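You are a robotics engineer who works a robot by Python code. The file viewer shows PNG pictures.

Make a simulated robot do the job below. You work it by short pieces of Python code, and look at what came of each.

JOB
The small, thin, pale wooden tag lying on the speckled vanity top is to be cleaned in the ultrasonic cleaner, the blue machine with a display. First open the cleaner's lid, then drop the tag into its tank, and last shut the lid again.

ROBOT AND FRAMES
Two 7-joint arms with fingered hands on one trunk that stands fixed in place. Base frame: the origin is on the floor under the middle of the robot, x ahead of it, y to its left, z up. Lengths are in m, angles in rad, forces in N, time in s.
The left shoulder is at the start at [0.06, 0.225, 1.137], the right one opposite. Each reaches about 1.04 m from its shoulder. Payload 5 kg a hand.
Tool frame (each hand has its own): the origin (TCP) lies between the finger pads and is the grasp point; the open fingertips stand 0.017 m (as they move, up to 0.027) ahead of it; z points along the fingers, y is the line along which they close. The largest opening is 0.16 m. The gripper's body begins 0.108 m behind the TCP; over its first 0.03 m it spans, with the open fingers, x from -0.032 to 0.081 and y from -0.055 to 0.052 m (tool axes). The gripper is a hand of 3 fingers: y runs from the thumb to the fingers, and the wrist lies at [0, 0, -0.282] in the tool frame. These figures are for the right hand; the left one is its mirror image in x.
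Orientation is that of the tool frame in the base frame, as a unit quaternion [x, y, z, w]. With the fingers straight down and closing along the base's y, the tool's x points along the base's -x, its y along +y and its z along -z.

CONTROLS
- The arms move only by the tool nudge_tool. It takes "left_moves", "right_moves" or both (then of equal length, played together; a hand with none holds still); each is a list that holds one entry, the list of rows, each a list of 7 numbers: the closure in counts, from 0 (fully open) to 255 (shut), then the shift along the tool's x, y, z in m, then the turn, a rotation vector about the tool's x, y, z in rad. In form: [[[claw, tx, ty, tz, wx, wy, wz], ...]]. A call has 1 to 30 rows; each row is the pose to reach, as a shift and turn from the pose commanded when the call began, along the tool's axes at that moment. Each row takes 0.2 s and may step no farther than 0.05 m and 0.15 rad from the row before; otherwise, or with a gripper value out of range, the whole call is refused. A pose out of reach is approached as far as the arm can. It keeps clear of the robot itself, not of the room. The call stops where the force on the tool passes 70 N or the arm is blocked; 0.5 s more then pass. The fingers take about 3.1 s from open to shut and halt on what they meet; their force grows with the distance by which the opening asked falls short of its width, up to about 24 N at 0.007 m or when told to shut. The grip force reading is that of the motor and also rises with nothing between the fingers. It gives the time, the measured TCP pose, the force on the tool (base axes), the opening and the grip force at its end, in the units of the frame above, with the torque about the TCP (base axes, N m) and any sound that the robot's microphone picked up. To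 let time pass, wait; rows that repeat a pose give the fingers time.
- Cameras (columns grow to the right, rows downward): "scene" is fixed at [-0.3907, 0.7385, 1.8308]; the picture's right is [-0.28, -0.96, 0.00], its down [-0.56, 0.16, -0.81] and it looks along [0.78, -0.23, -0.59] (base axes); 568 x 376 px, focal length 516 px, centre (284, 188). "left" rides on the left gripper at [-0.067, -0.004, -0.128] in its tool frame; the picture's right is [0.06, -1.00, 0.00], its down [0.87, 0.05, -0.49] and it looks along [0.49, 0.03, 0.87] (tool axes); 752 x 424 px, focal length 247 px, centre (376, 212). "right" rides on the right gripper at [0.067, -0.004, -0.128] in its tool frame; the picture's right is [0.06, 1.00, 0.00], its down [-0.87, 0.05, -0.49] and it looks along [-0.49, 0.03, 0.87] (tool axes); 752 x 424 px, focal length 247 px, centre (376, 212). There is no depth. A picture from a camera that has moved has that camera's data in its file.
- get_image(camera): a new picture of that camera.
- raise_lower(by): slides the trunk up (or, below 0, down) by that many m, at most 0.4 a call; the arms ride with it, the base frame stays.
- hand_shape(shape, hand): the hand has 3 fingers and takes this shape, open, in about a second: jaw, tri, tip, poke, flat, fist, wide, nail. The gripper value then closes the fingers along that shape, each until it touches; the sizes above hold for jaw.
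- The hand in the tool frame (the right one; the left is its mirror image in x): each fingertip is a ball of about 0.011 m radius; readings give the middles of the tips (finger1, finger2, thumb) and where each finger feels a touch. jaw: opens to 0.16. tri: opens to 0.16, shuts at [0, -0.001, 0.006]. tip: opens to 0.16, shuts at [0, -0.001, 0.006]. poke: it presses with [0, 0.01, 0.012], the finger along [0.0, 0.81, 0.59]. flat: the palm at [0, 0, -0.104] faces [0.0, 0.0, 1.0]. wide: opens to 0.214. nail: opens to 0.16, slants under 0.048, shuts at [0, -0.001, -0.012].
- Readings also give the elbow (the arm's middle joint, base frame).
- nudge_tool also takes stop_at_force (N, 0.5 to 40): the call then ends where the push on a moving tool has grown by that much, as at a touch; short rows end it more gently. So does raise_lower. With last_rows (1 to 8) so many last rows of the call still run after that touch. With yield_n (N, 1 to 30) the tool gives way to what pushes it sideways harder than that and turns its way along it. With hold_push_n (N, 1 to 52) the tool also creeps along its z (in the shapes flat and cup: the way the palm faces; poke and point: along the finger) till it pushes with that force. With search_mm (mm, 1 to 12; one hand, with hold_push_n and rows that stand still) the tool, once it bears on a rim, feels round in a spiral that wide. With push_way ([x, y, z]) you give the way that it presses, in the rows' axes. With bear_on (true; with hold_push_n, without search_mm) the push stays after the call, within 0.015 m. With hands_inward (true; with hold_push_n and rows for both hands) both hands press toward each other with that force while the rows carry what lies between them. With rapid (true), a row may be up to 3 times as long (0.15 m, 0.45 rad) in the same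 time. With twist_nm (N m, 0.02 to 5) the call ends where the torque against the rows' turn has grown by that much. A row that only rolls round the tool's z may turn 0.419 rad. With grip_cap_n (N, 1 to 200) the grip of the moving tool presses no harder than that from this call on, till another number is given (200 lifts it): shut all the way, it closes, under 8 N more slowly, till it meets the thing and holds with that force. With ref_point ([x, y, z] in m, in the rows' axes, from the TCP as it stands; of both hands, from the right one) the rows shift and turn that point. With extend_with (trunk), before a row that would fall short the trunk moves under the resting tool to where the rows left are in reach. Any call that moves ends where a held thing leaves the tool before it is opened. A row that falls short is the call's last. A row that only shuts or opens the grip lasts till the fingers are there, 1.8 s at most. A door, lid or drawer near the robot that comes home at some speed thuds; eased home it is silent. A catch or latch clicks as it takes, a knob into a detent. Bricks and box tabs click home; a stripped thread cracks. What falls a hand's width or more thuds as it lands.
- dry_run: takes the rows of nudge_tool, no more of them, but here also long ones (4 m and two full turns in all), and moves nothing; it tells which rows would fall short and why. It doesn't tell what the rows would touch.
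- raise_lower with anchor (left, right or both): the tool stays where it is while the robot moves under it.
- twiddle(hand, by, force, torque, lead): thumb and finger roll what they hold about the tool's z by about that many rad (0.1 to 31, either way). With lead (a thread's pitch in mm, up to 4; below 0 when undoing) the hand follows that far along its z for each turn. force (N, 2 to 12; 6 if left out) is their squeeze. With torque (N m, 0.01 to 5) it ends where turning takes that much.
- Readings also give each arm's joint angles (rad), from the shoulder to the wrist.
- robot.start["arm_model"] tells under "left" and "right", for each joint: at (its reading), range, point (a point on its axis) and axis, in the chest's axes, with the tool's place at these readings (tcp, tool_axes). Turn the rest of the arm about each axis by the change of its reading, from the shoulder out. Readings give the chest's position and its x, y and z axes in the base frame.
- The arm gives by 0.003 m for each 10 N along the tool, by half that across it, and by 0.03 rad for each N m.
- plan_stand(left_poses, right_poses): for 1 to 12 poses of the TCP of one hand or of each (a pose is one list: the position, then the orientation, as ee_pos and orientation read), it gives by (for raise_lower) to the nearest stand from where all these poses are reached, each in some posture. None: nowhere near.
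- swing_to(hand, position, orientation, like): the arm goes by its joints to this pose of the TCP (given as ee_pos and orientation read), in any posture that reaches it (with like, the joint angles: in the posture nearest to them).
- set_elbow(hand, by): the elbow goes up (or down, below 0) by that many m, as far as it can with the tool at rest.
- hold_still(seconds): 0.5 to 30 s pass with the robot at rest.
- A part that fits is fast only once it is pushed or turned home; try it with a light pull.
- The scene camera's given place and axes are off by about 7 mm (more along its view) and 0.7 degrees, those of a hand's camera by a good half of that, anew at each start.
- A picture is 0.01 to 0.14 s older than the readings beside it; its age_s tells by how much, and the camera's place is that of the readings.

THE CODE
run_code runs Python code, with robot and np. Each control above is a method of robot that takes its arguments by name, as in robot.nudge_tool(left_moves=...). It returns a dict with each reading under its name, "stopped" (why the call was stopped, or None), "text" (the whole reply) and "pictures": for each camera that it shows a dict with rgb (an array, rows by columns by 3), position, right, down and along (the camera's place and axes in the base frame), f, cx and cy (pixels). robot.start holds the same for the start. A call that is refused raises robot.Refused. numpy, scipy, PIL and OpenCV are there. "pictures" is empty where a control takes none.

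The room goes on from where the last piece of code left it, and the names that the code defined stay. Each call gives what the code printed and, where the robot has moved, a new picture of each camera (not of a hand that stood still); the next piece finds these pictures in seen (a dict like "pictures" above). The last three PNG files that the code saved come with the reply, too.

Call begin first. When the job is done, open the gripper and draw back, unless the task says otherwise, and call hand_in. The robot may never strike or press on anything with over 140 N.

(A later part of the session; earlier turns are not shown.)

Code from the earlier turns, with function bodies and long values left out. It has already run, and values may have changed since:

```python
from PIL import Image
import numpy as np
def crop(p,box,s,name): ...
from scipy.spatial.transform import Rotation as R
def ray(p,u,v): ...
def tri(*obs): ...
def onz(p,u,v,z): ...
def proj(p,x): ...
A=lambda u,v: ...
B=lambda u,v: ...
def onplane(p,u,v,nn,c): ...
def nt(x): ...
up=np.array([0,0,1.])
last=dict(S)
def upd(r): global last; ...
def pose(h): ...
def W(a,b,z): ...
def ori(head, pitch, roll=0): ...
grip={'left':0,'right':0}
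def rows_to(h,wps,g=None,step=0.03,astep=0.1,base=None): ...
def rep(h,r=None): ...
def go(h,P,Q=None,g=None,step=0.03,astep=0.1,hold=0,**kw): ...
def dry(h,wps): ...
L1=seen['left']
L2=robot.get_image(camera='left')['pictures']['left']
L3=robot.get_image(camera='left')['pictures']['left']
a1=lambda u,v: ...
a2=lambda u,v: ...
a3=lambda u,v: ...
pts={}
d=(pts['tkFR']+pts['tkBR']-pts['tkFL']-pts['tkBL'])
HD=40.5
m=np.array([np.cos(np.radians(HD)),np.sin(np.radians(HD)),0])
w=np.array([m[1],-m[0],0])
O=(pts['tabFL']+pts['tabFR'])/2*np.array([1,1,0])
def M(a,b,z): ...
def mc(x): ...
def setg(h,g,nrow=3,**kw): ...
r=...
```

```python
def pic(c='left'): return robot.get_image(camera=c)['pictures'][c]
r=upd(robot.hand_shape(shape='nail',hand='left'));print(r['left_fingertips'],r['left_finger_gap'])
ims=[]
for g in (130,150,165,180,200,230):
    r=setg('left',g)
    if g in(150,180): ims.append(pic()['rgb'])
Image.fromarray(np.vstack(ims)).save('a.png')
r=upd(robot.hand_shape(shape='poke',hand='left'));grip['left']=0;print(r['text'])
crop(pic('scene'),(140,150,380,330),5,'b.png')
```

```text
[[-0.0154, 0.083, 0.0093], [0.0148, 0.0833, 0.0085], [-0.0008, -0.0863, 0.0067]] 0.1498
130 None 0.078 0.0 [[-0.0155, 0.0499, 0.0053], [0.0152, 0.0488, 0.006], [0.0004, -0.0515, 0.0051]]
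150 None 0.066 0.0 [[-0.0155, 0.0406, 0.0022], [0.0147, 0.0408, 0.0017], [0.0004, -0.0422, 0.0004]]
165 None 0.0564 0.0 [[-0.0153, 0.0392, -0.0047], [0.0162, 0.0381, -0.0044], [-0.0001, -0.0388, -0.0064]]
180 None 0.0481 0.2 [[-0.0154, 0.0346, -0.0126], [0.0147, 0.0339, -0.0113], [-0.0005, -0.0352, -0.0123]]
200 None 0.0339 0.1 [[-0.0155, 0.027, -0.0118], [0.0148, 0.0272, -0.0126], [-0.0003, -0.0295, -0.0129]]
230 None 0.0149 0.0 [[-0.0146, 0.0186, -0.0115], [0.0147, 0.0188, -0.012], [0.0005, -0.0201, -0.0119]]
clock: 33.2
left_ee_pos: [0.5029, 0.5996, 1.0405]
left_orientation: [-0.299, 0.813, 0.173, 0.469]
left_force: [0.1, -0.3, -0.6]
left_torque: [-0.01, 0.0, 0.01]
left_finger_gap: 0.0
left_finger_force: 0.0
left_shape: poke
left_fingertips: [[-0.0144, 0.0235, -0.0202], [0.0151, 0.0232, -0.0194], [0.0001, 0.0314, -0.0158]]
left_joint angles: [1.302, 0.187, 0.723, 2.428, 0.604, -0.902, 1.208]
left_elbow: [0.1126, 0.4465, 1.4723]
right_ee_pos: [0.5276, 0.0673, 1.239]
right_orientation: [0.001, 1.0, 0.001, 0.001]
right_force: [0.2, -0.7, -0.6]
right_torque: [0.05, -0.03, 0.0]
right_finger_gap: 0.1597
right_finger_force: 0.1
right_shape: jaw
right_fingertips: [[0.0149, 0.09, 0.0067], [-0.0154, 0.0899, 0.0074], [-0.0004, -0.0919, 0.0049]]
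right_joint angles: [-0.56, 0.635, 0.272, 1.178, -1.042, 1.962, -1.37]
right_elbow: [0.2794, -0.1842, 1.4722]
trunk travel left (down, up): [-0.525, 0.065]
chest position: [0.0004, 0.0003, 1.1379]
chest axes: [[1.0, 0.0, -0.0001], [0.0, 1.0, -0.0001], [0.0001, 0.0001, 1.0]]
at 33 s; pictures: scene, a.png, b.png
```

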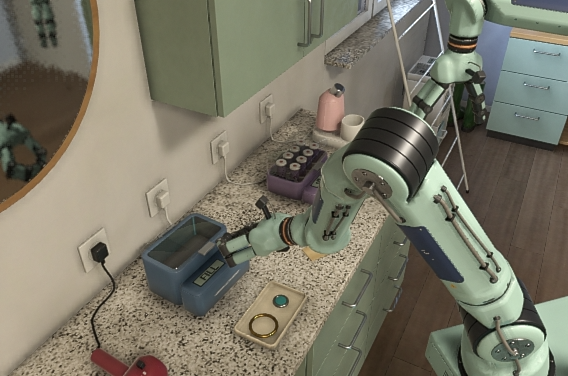

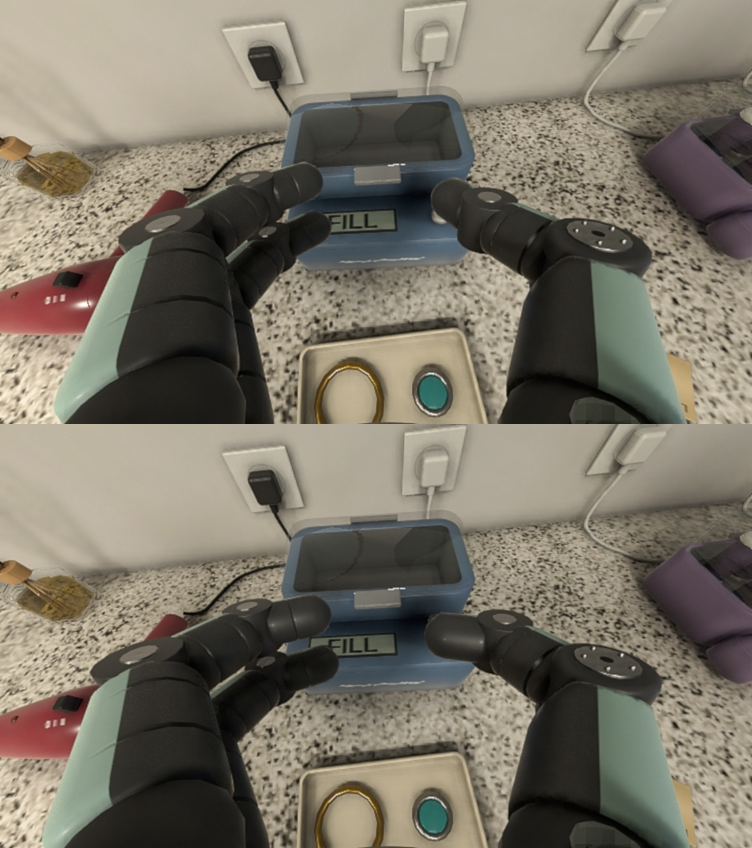

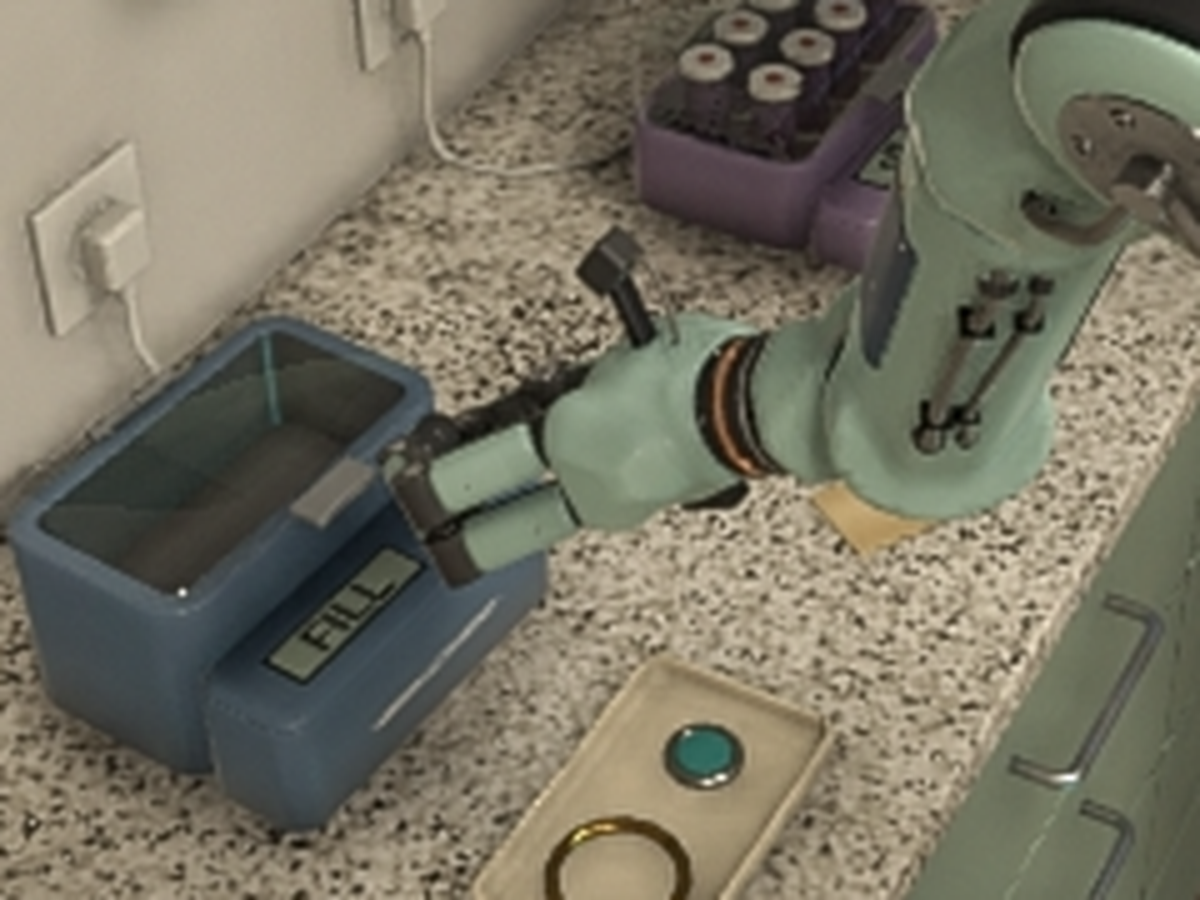

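```python
r=upd(robot.hand_shape(shape='jaw',hand='left'));print(r['left_fingertips'],r['left_finger_gap'])
ims=[];JP={}
for g in (100,150,200,235):
    r=setg('left',g)
    p=pic();JP[g]=(p,pose('left'));ims.append(p['rgb'])
Image.fromarray(np.vstack([np.hstack(ims[:2]),np.hstack(ims[2:])])).save('a.png')
for roll in (90,-90):
    Q=ori(HD,50,roll);print(roll,Q.apply([0,1,0]))
```

```text
[[-0.015, 0.084, 0.008], [0.0148, 0.084, 0.0086], [0.0004, -0.0842, 0.0077]] 0.1579
100 None 0.0962 0.1 [[-0.0153, 0.0593, 0.0064], [0.0149, 0.059, 0.0053], [-0.0002, -0.0609, 0.0051]]
150 None 0.0657 0.1 [[-0.0152, 0.043, 0.0056], [0.0148, 0.0434, 0.0059], [0.001, -0.0443, 0.0036]]
200 None 0.0356 0.1 [[-0.0154, 0.0279, 0.0059], [0.0156, 0.0279, 0.006], [0.0, -0.0291, 0.0051]]
235 None 0.0134 0.1 [[-0.015, 0.0156, 0.0062], [0.0154, 0.0156, 0.0065], [0.0008, -0.0178, 0.0048]]
90 [0.5825 0.4975 0.6428]
-90 [-0.5825 -0.4975 -0.6428]
at 42 s; pictures: scene, left, a.png
```

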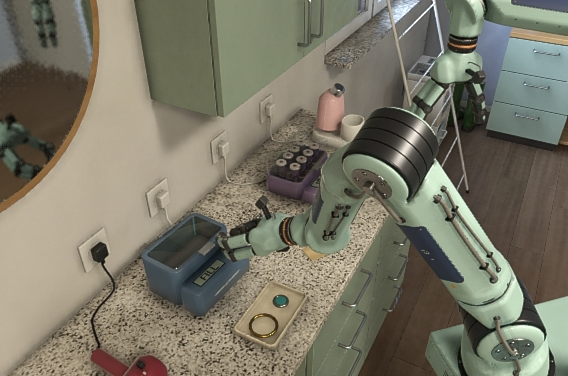

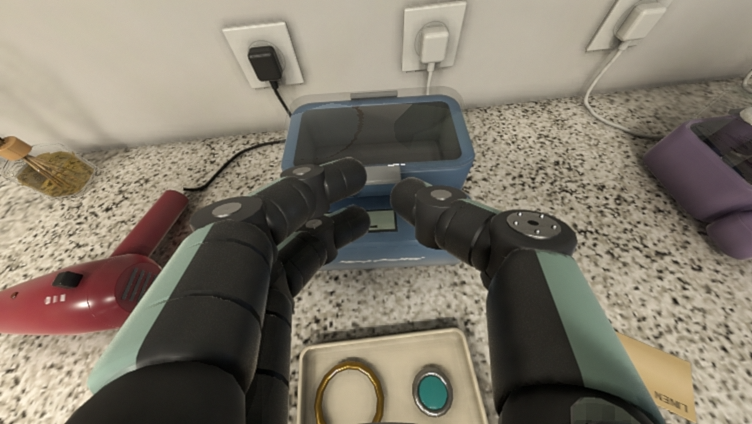

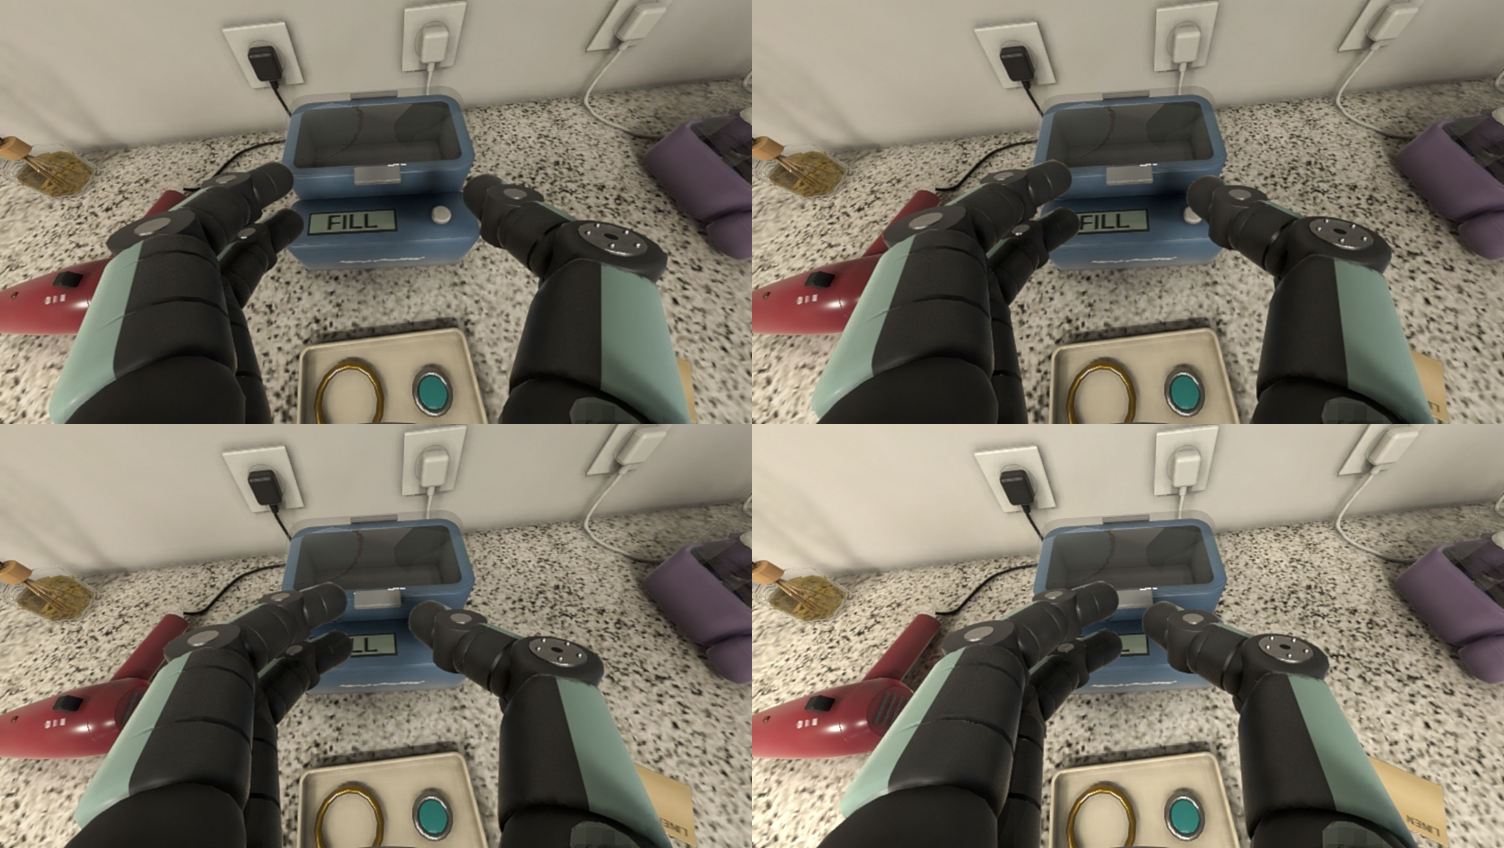

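```python
def tool_on_x(p,PQ,u,v,x):
    P,Q=PQ;o,d=ray(p,u,v);o=Q.inv().apply(o-P);d=Q.inv().apply(d);return o+d*(x-o[0])/d[0]
for g,(k1,k2,tp) in {100:((611,235),(514,193),(484,196)),150:((606,234),(488,194),(455,197)),200:((558,226),(461,194),(428,197))}.items():
    p,PQ=JP[g];print(g,tool_on_x(p,PQ,*k1,-0.017),tool_on_x(p,PQ,*k2,-0.013),tool_on_x(p,PQ,*tp,0))
TH=np.array([0,-0.0443,0.0045])
Ha,Hz=0.143,0.965
def lidpt(th,u,v):  # u radial from the hinge, v normal to the lid
    th=np.radians(th);return M(Ha-u*np.cos(th)+v*np.sin(th),0,Hz+u*np.sin(th)+v*np.cos(th))
def thumb_at(P,pitch,tip=None):
    Q=ori(HD,pitch,90);return P-Q.apply(TH if tip is None else tip),Q
wps=[thumb_at(M(-0.04,0,1.0),45),thumb_at(M(-0.03,0,0.955),45),thumb_at(M(0.003,0,0.955),45)]
dry('left',wps)
dry('left',wps+[thumb_at(lidpt(th,0.138,-0.008),45) for th in range(15,106,15)])
```

```text
100 [-0.017  -0.0769 -0.0621] [-0.013  -0.067  -0.0205] [ 0.     -0.0638  0.0035]
150 [-0.017  -0.0759 -0.0615] [-0.013  -0.0549 -0.02  ] [ 0.     -0.0471  0.0043]
200 [-0.017  -0.0643 -0.0556] [-0.013  -0.0425 -0.0183] [ 0.     -0.0315  0.0063]
15 every row is in reach
left fingertips at the last pose, as now bent (base frame): [[0.6, 0.669, 0.996], [0.581, 0.692, 0.996], [0.572, 0.664, 0.973]]
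22 every row is in reach
left fingertips at the last pose, as now bent (base frame): [[0.728, 0.778, 1.142], [0.709, 0.8, 1.142], [0.7, 0.773, 1.118]]
at 42 s; pictures: scene
```

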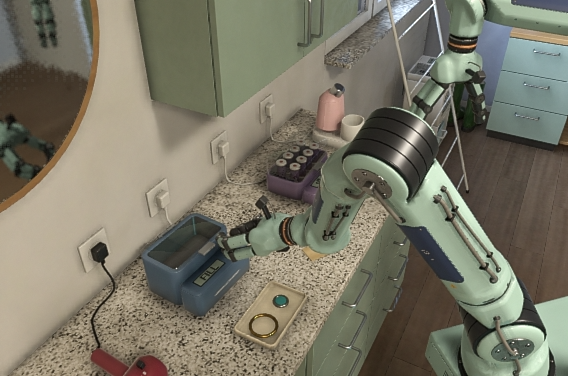

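```python
setg('left',150)
r=go('left',*thumb_at(M(-0.05,0,1.0),40))
r=go('left',*thumb_at(M(-0.025,0,0.957),40),step=0.01,stop_at_force=4)
def tips(h='left'):
    P,Q=pose(h);return [P+Q.apply(x) for x in last[h+'_fingertips']]
print([mc(x) for x in tips()])
L4=pic();crop(L4,(300,60,620,300),4,'a.png');crop(pic('scene'),(140,150,380,330),5,'b.png')
for k in ('tabFL','tabFR','tabBL','tabBR'): print(k,(proj(L4,pts[k])-[300,60])*4)
```

```text
150 None 0.0653 0.0 [[-0.015, 0.0426, 0.0066], [0.0151, 0.0428, 0.0053], [-0.0001, -0.0445, 0.0052]]
stopped None | pos [0.5361 0.6338 1.0373] nt [ 0.8272 -0.0691  1.0373] z [ 0.58    0.4992 -0.6438] y [0.4912 0.4162 0.7652] F [0.4, 0.0, 0.0] T [-0.02, 0.01, -0.03] gap 0.0654 ff 0.1 elbow [0.134, 0.4353, 1.473]
stopped None | pos [0.5558 0.6465 0.9924] nt [ 0.8502 -0.0641  0.9924] z [ 0.5788  0.4986 -0.6453] y [0.4906 0.4193 0.7639] F [-1.6, -0.5, -0.1] T [-0.01, 0.02, 0.02] gap 0.0654 ff 0.0 elbow [0.1623, 0.4695, 1.4403]
[array([0.0321, 0.0161, 1.0207]), array([ 0.0312, -0.014 ,  1.0217]), array([-0.0252,  0.0012,  0.9551])]
tabFL [400.2626 647.8176]
tabFR [393.6295 389.6729]
tabBL [325.8919 611.5412]
tabBR [313.6081 365.3605]
at 50 s; pictures: scene, left, a.png, b.png
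```

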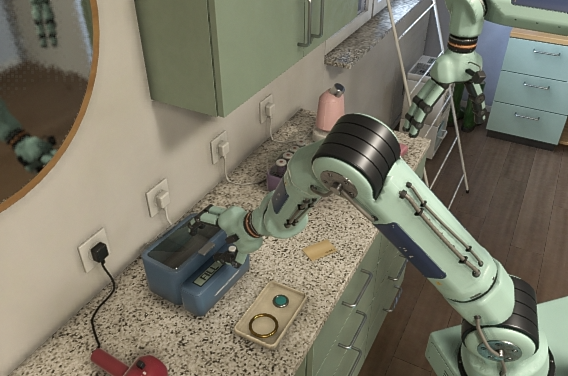

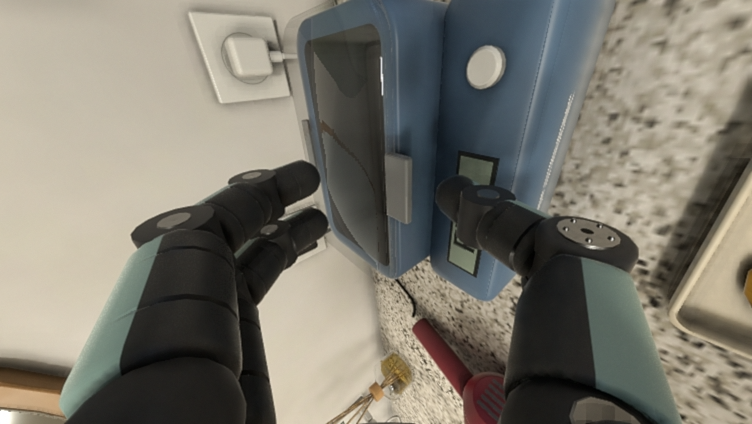

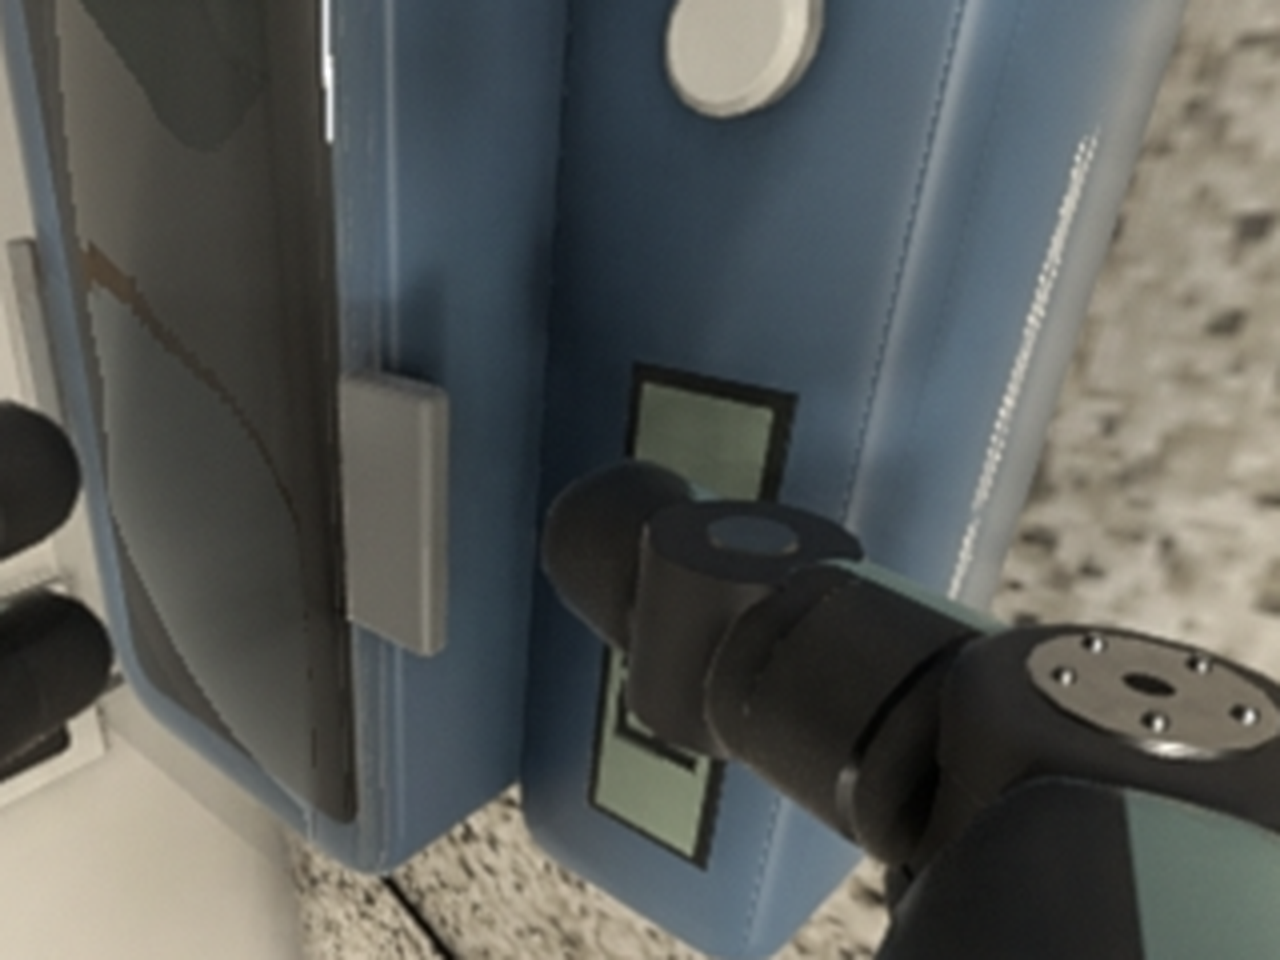

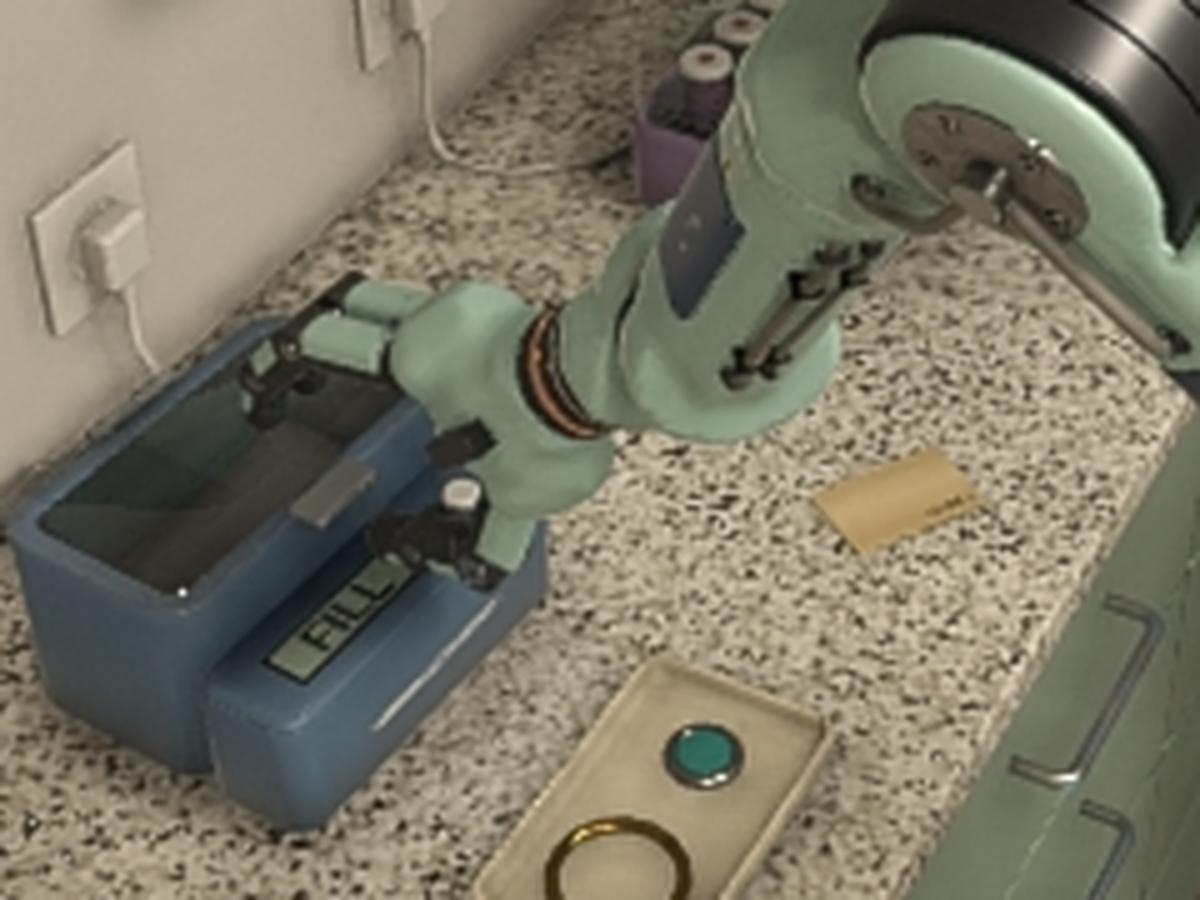

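```python
from scipy.optimize import least_squares
a4=lambda u,v:(L4,300+u/4,60+v/4)
OBS=dict(
 tabFL=[a1(427,610),a2(580,838),a3(456,568),a4(427,654)],
 tabFR=[a1(634,604),a2(835,830),a3(652,617),a4(430,395)],
 tabBL=[a1(429,532),a2(586,756),a3(500,505),a4(350,618)],
 tabBR=[a1(632,526),a2(830,752),a3(694,552),a4(342,374)],
 hingeL=[a1(404,113),a2(588,374),a3(730,150)],
 hingeR=[a1(640,99),a2(833,365),a3(952,187),a4(8,241)],
 btn=[a1(815,742),a2(1060,1027),a3(850,853)],
 dBL=[a1(222,727),a2(333,996),a3(320,650),a4(587,803)],
 dBR=[a1(614,710),a2(806,987),a3(677,755),a4(635,362)],
 dFL=[a1(217,830),a2(308,1123),a3(258,742),a4(707,870)],
 dFR=[a1(617,815),a2(814,1115),a3(622,860),a4(799,394)])
def corr(p,c):
    C=np.c_[p['right'],p['down'],p['along']];q=dict(p)
    q['position']=np.array(p['position'])+C@c[:3];C2=C@R.from_rotvec(c[3:6]).as_matrix()
    q['right'],q['down'],q['along']=C2.T;return q
def BA(OBS,extra=None):
    ks=list(OBS);x0=np.r_[np.zeros(6),np.concatenate([tri(*OBS[k])[0] for k in ks])]
    def f(x):
        e=list(x[:3]/0.003)+list(x[3:6]/0.006)
        for i,k in enumerate(ks):
            for p,u,v in OBS[k]: e+=list((proj(corr(p,x[:6]),x[6+3*i:9+3*i])-[u,v])/0.8)
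        if extra: e+=extra(x[:6])
        return np.array(e)
    s=least_squares(f,x0);print('cal',s.x[:6],'rms',np.sqrt(np.mean(s.fun[6:]**2))*0.8,'sd',np.sqrt(np.diag(np.linalg.inv(s.jac.T@s.jac)))[:6])
    return s.x[:6],{k:s.x[6+3*i:9+3*i] for i,k in enumerate(ks)}
cal,P2=BA(OBS)
for k,v in P2.items(): print(k,mc(v))
print((proj(corr(L4,cal),tips()[2])-[300,60])*4,(proj(L4,tips()[2])-[300,60])*4)
```

```text
cal [-0.0021  0.0005  0.002  -0.0033 -0.002  -0.0034] rms 0.28972469962477154 sd [0.0007 0.0007 0.002  0.0034 0.0029 0.0036]
tabFL [-0.0009 -0.025   0.9712]
tabFR [-0.0003  0.0194  0.9704]
tabBL [ 0.0169 -0.0248  0.9723]
tabBR [0.0175 0.0196 0.9713]
hingeL [ 0.1433 -0.0333  0.9679]
hingeR [0.1462 0.027  0.9661]
btn [-0.0178  0.0624  0.9303]
dBL [-0.0068 -0.0808  0.9275]
dBR [-0.0061  0.0151  0.9266]
dFL [-0.0338 -0.0809  0.9264]
dFR [-0.0336  0.0152  0.926 ]
[624.2543 523.5642] [603.2329 530.635 ]
at 50 s; pictures: none, as the robot has not moved
```

```python
O=O-0.003*w-0.0005*m
Ha,Hz=0.143,0.962
r=go('left',*thumb_at(M(-0.015,0,0.952),40),step=0.01,stop_at_force=4)
r=go('left',*thumb_at(M(0.005,0,0.952),40),step=0.005,stop_at_force=3)
print([mc(x) for x in tips()]);print([l for l in r['text'].split('\n') if 'touch' in l or 'sound' in l])
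crop(pic(),(300,60,620,300),4,'a.png')
```

```text
stopped None | pos [0.5615 0.6573 0.9886] nt [ 0.8618 -0.0677  0.9886] z [ 0.5907  0.4906 -0.6406] y [0.4866 0.4167 0.7678] F [0.4, 0.9, 0.3] T [-0.04, 0.0, 0.02] gap 0.0654 ff 0.0 elbow [0.1637, 0.4728, 1.4378]
stopped None | pos [0.5761 0.6686 0.9887] nt [ 0.8801 -0.0654  0.9887] z [ 0.5816  0.4967 -0.6442] y [0.4887 0.4197 0.7649] F [-0.7, -0.7, -0.2] T [-0.01, 0.0, -0.04] gap 0.0662 ff 0.3 elbow [0.1733, 0.478, 1.4309]
[array([0.0624, 0.0154, 1.0171]), array([ 0.0615, -0.0147,  1.018 ]), array([0.0052, 0.0007, 0.9513])]
['left_touch: [-, -, [-0.0004, -0.0382, -0.0093]]']
at 52 s; pictures: scene, left, a.png
```

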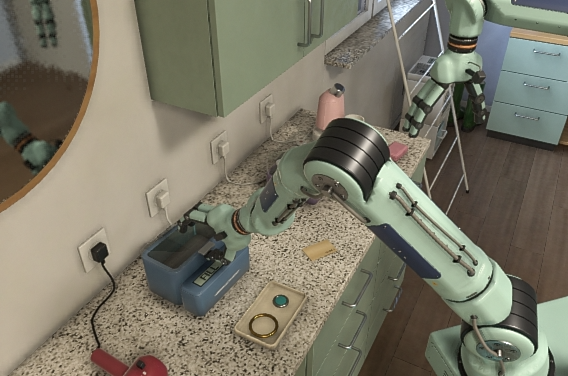

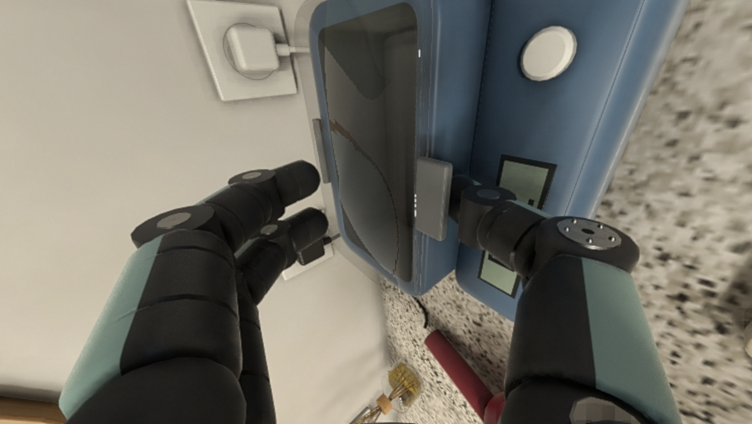

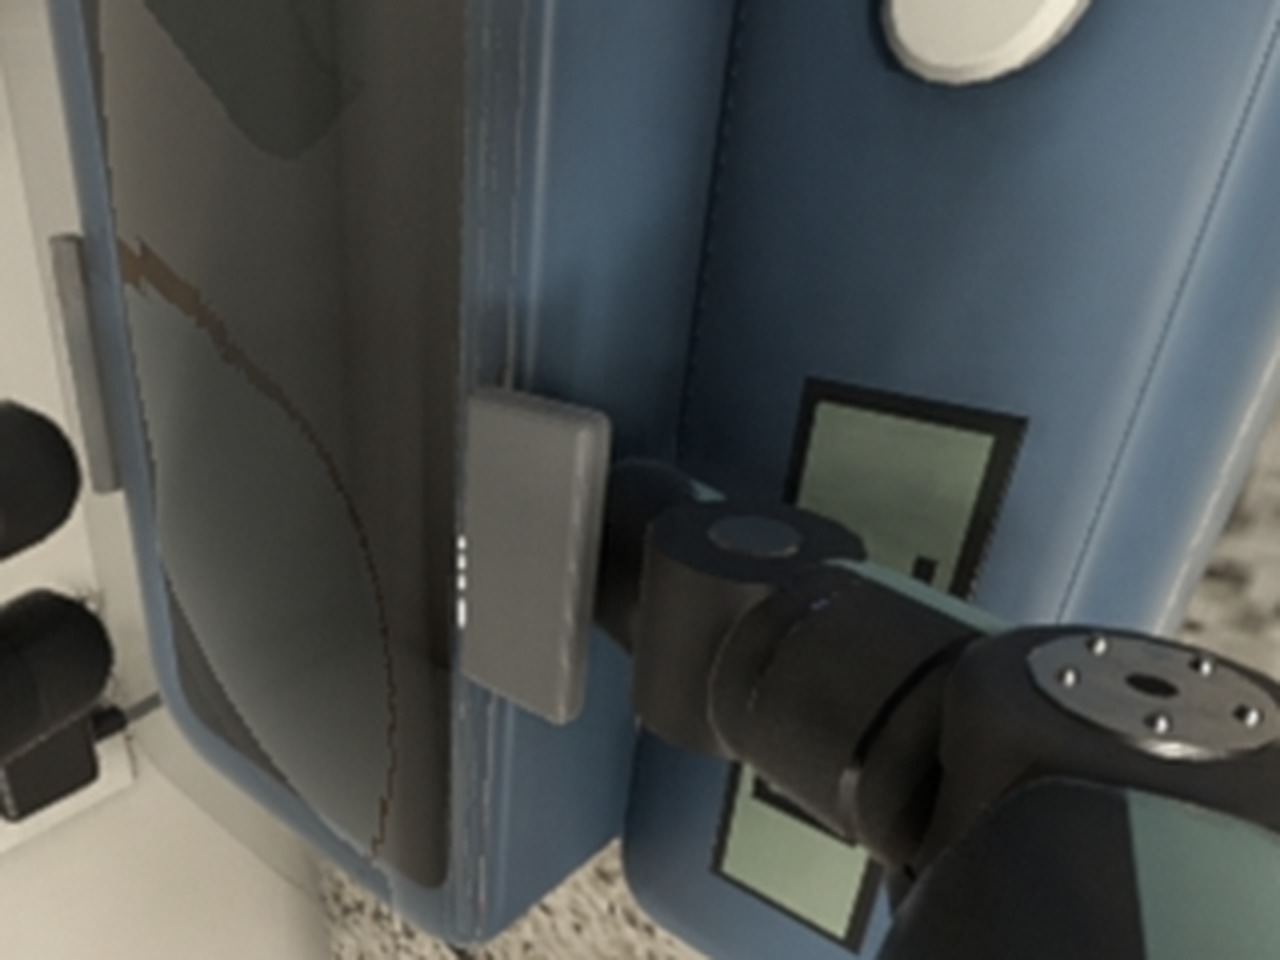

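```python
def info(r): print([l for l in r['text'].split('\n') if any(s in l.lower() for s in('touch','sound','heard','thud','click'))])
def path(h,wps,g=None,step=0.01,astep=0.06,hold=0,**kw):
    rows=rows_to(h,wps,g,step,astep);rows+=[rows[-1]]*hold
    if g is not None: grip[h]=g
    r=upd(robot.nudge_tool(**{h+'_moves':[rows]},**kw));rep(h,r);info(r);return r
r=path('left',[thumb_at(lidpt(th,0.139,-0.010),40) for th in np.arange(2.5,25.1,2.5)],stop_at_force=6,hold=3)
print([mc(x) for x in tips()])
L5=pic();crop(L5,(300,60,620,300),4,'a.png');crop(pic('scene'),(140,150,380,330),5,'b.png')
```

```text
stopped None | pos [0.5813 0.6734 1.0492] nt [ 0.8872 -0.0651  1.0492] z [ 0.5815  0.503  -0.6394] y [0.489  0.4119 0.7689] F [-0.6, -0.4, -0.3] T [0.03, -0.03, 0.01] gap 0.0658 ff 0.0 elbow [0.1596, 0.4448, 1.4571]
[]
[array([0.0692, 0.0154, 1.0776]), array([ 0.0684, -0.0147,  1.0788]), array([0.0125, 0.0001, 1.0117])]
at 55 s; pictures: scene, left, a.png, b.png
```

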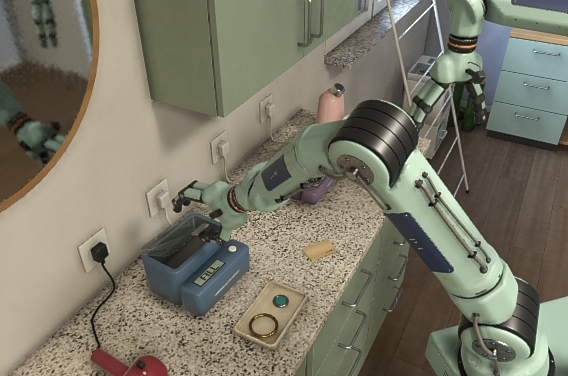

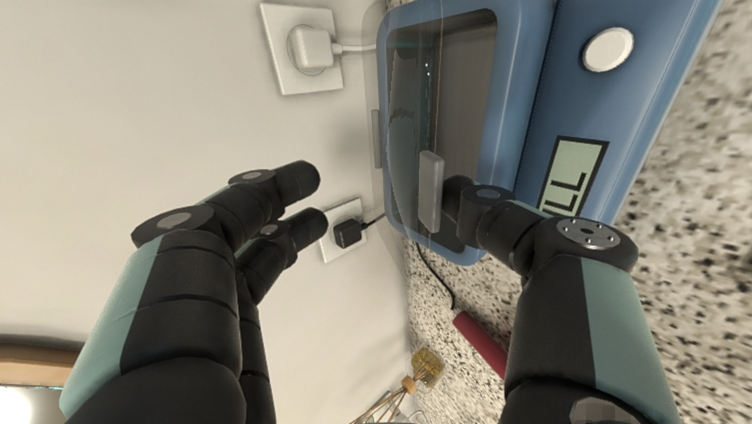

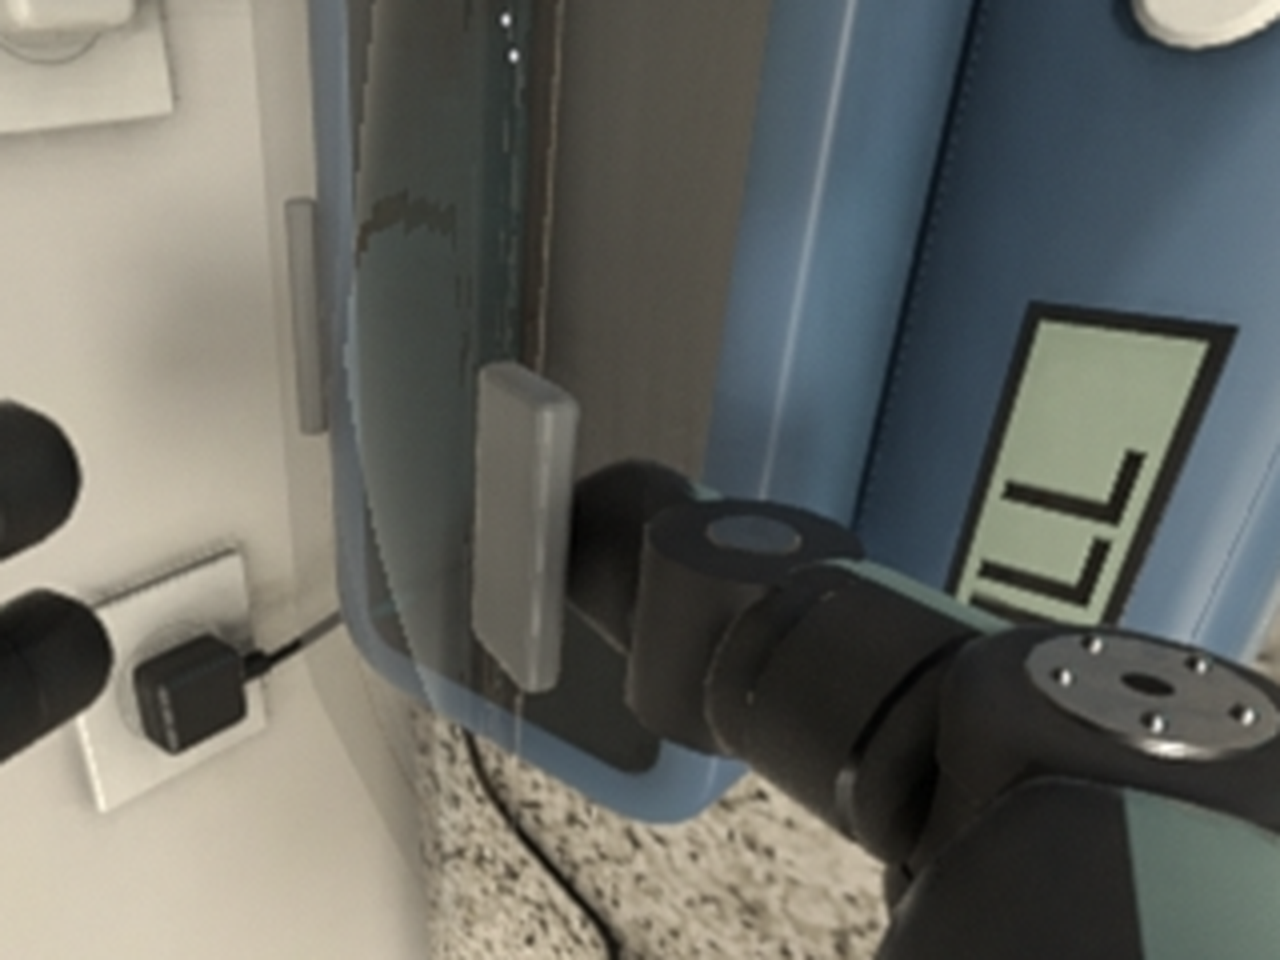

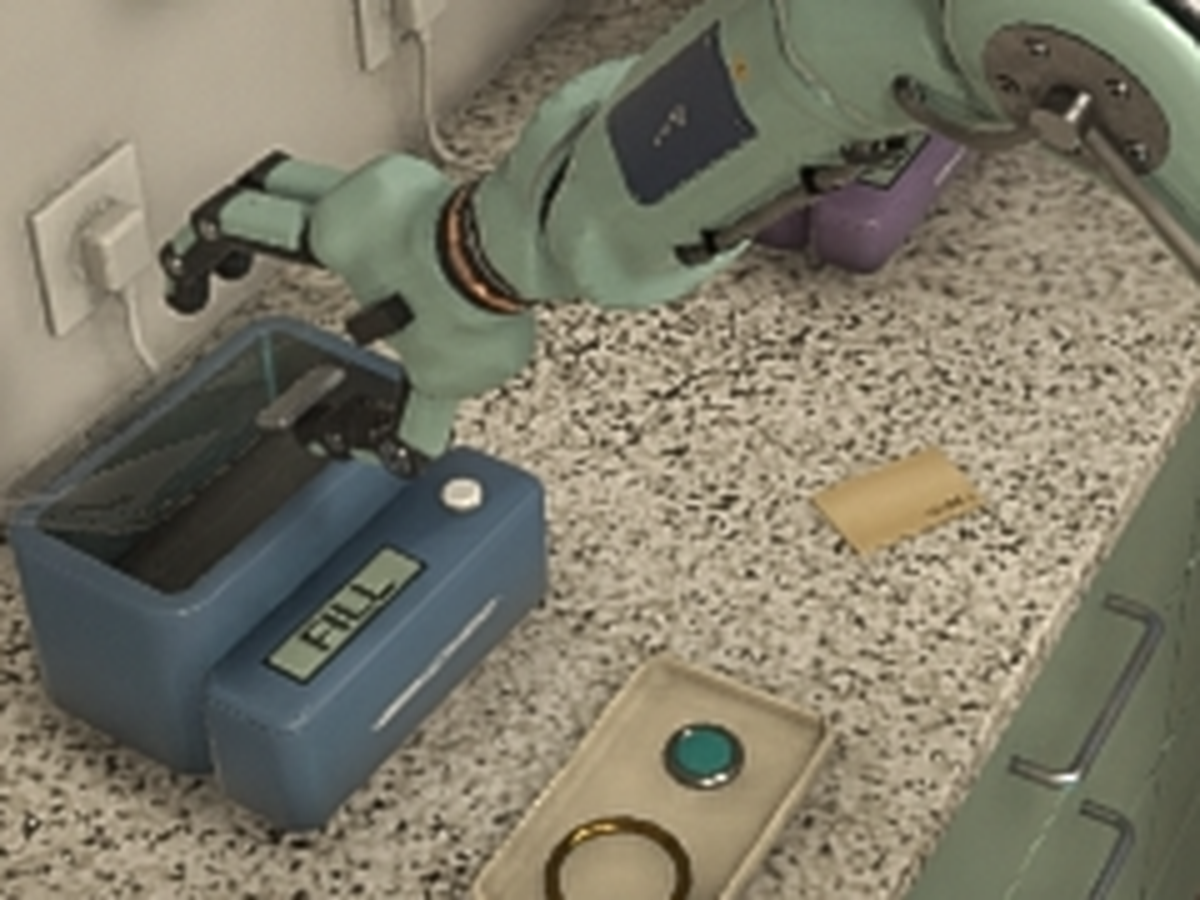

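```python
def tab_from(p,uvR,uvL,halfw=0.0222):
    q=corr(p,cal);out=[]
    for uv,b in ((uvR,halfw),(uvL,-halfw)):
        out.append(mc(onplane(q,*uv,w,O@w+b)))
    return out
print(tab_from(L5,(300+545/4,60+403/4),(300+530/4,60+690/4)))
r=path('left',[thumb_at(lidpt(th,0.139,-0.010),40) for th in (22.5,20)],stop_at_force=6,hold=5)
L6=pic();crop(L6,(300,60,620,300),4,'a.png')
```

```text
[array([0.0183, 0.0222, 1.0238]), array([ 0.0161, -0.0222,  1.0261])]
stopped None | pos [0.5782 0.6718 1.0377] nt [ 0.8839 -0.0662  1.0377] z [ 0.5805  0.4969 -0.645 ] y [0.4909 0.4184 0.7641] F [0.1, -0.9, -0.7] T [0.03, 0.0, 0.02] gap 0.0662 ff 0.1 elbow [0.1597, 0.4552, 1.4536]
['left_touch: [-, -, [0.0004, -0.0359, -0.0047]]']
at 57 s; pictures: scene, left, a.png
```

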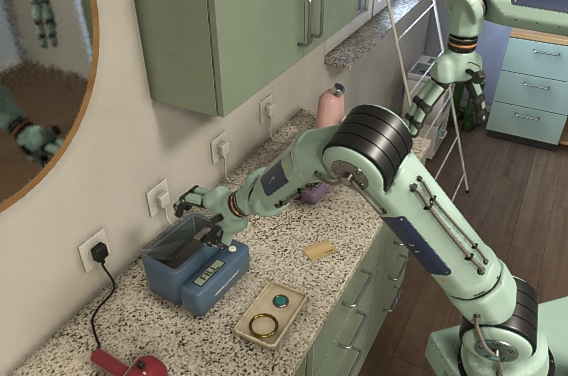

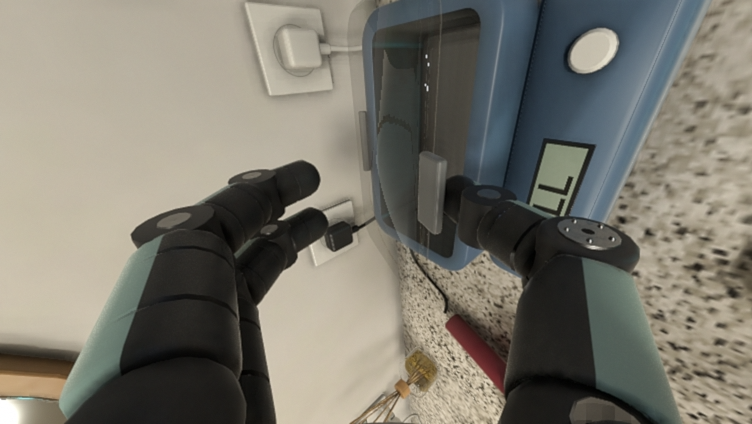

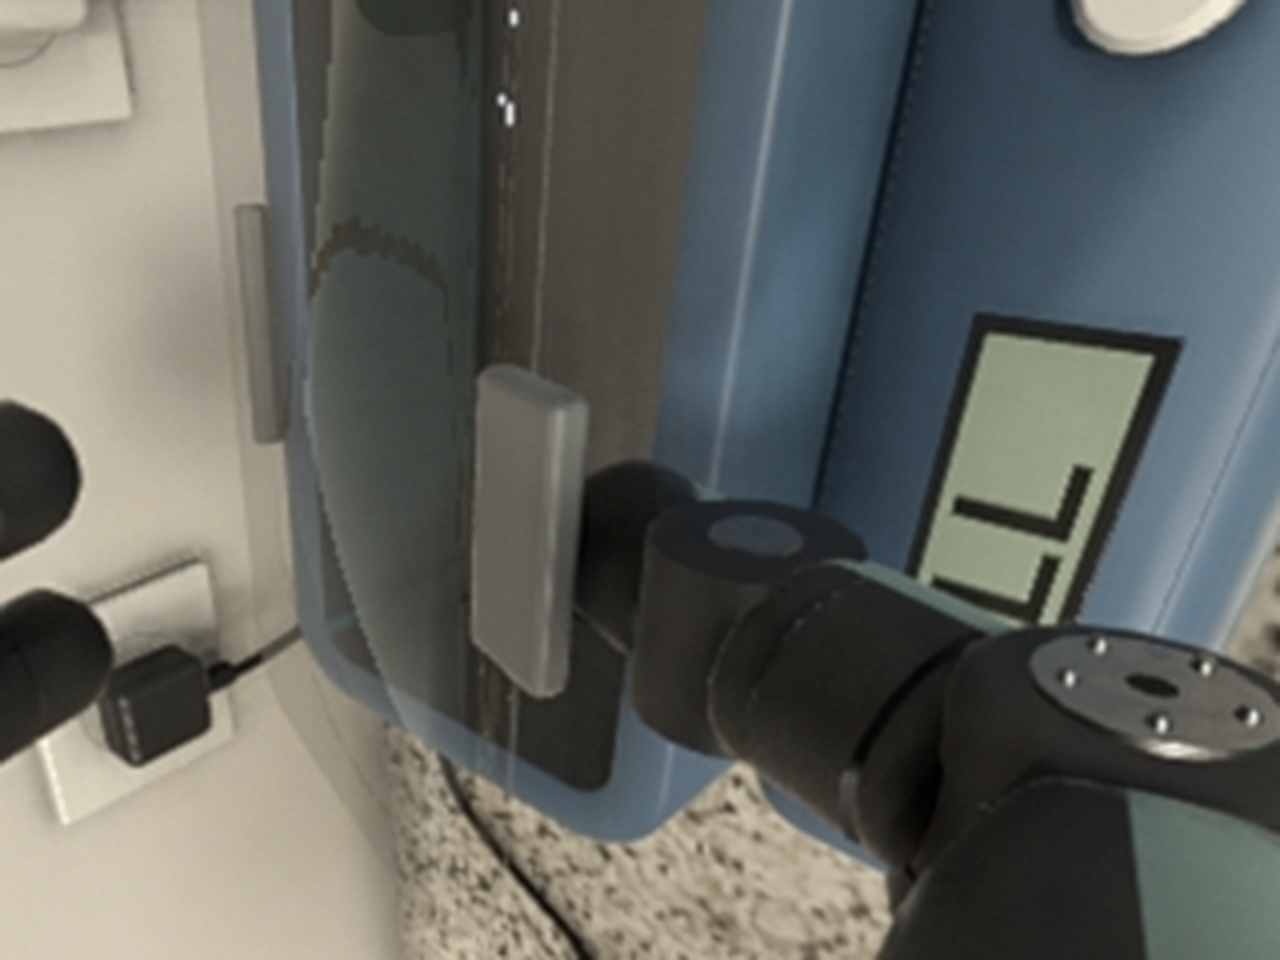

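```python
r=path('left',[thumb_at(lidpt(th,0.139-0.002*(th-20)/45,-0.010),40+15*(th-20)/45) for th in np.arange(23,65.1,3)],stop_at_force=6,hold=3)
print([mc(x) for x in tips()])
L7=pic();crop(L7,(250,60,570,300),4,'a.png');crop(pic('scene'),(120,130,360,310),5,'b.png')
```

```text
stopped None | pos [0.6366 0.7213 1.1104] nt [ 0.9602 -0.0599  1.1104] z [ 0.4365  0.3765 -0.8171] y [0.6186 0.5339 0.5764] F [-0.4, 0.2, 0.0] T [0.03, 0.02, 0.01] gap 0.0663 ff 0.1 elbow [0.1959, 0.4764, 1.4198]
[]
[array([0.1488, 0.0145, 1.1296]), array([ 0.148 , -0.0156,  1.1307]), array([ 0.0767, -0.    ,  1.0805])]
at 62 s; pictures: scene, left, a.png, b.png
```

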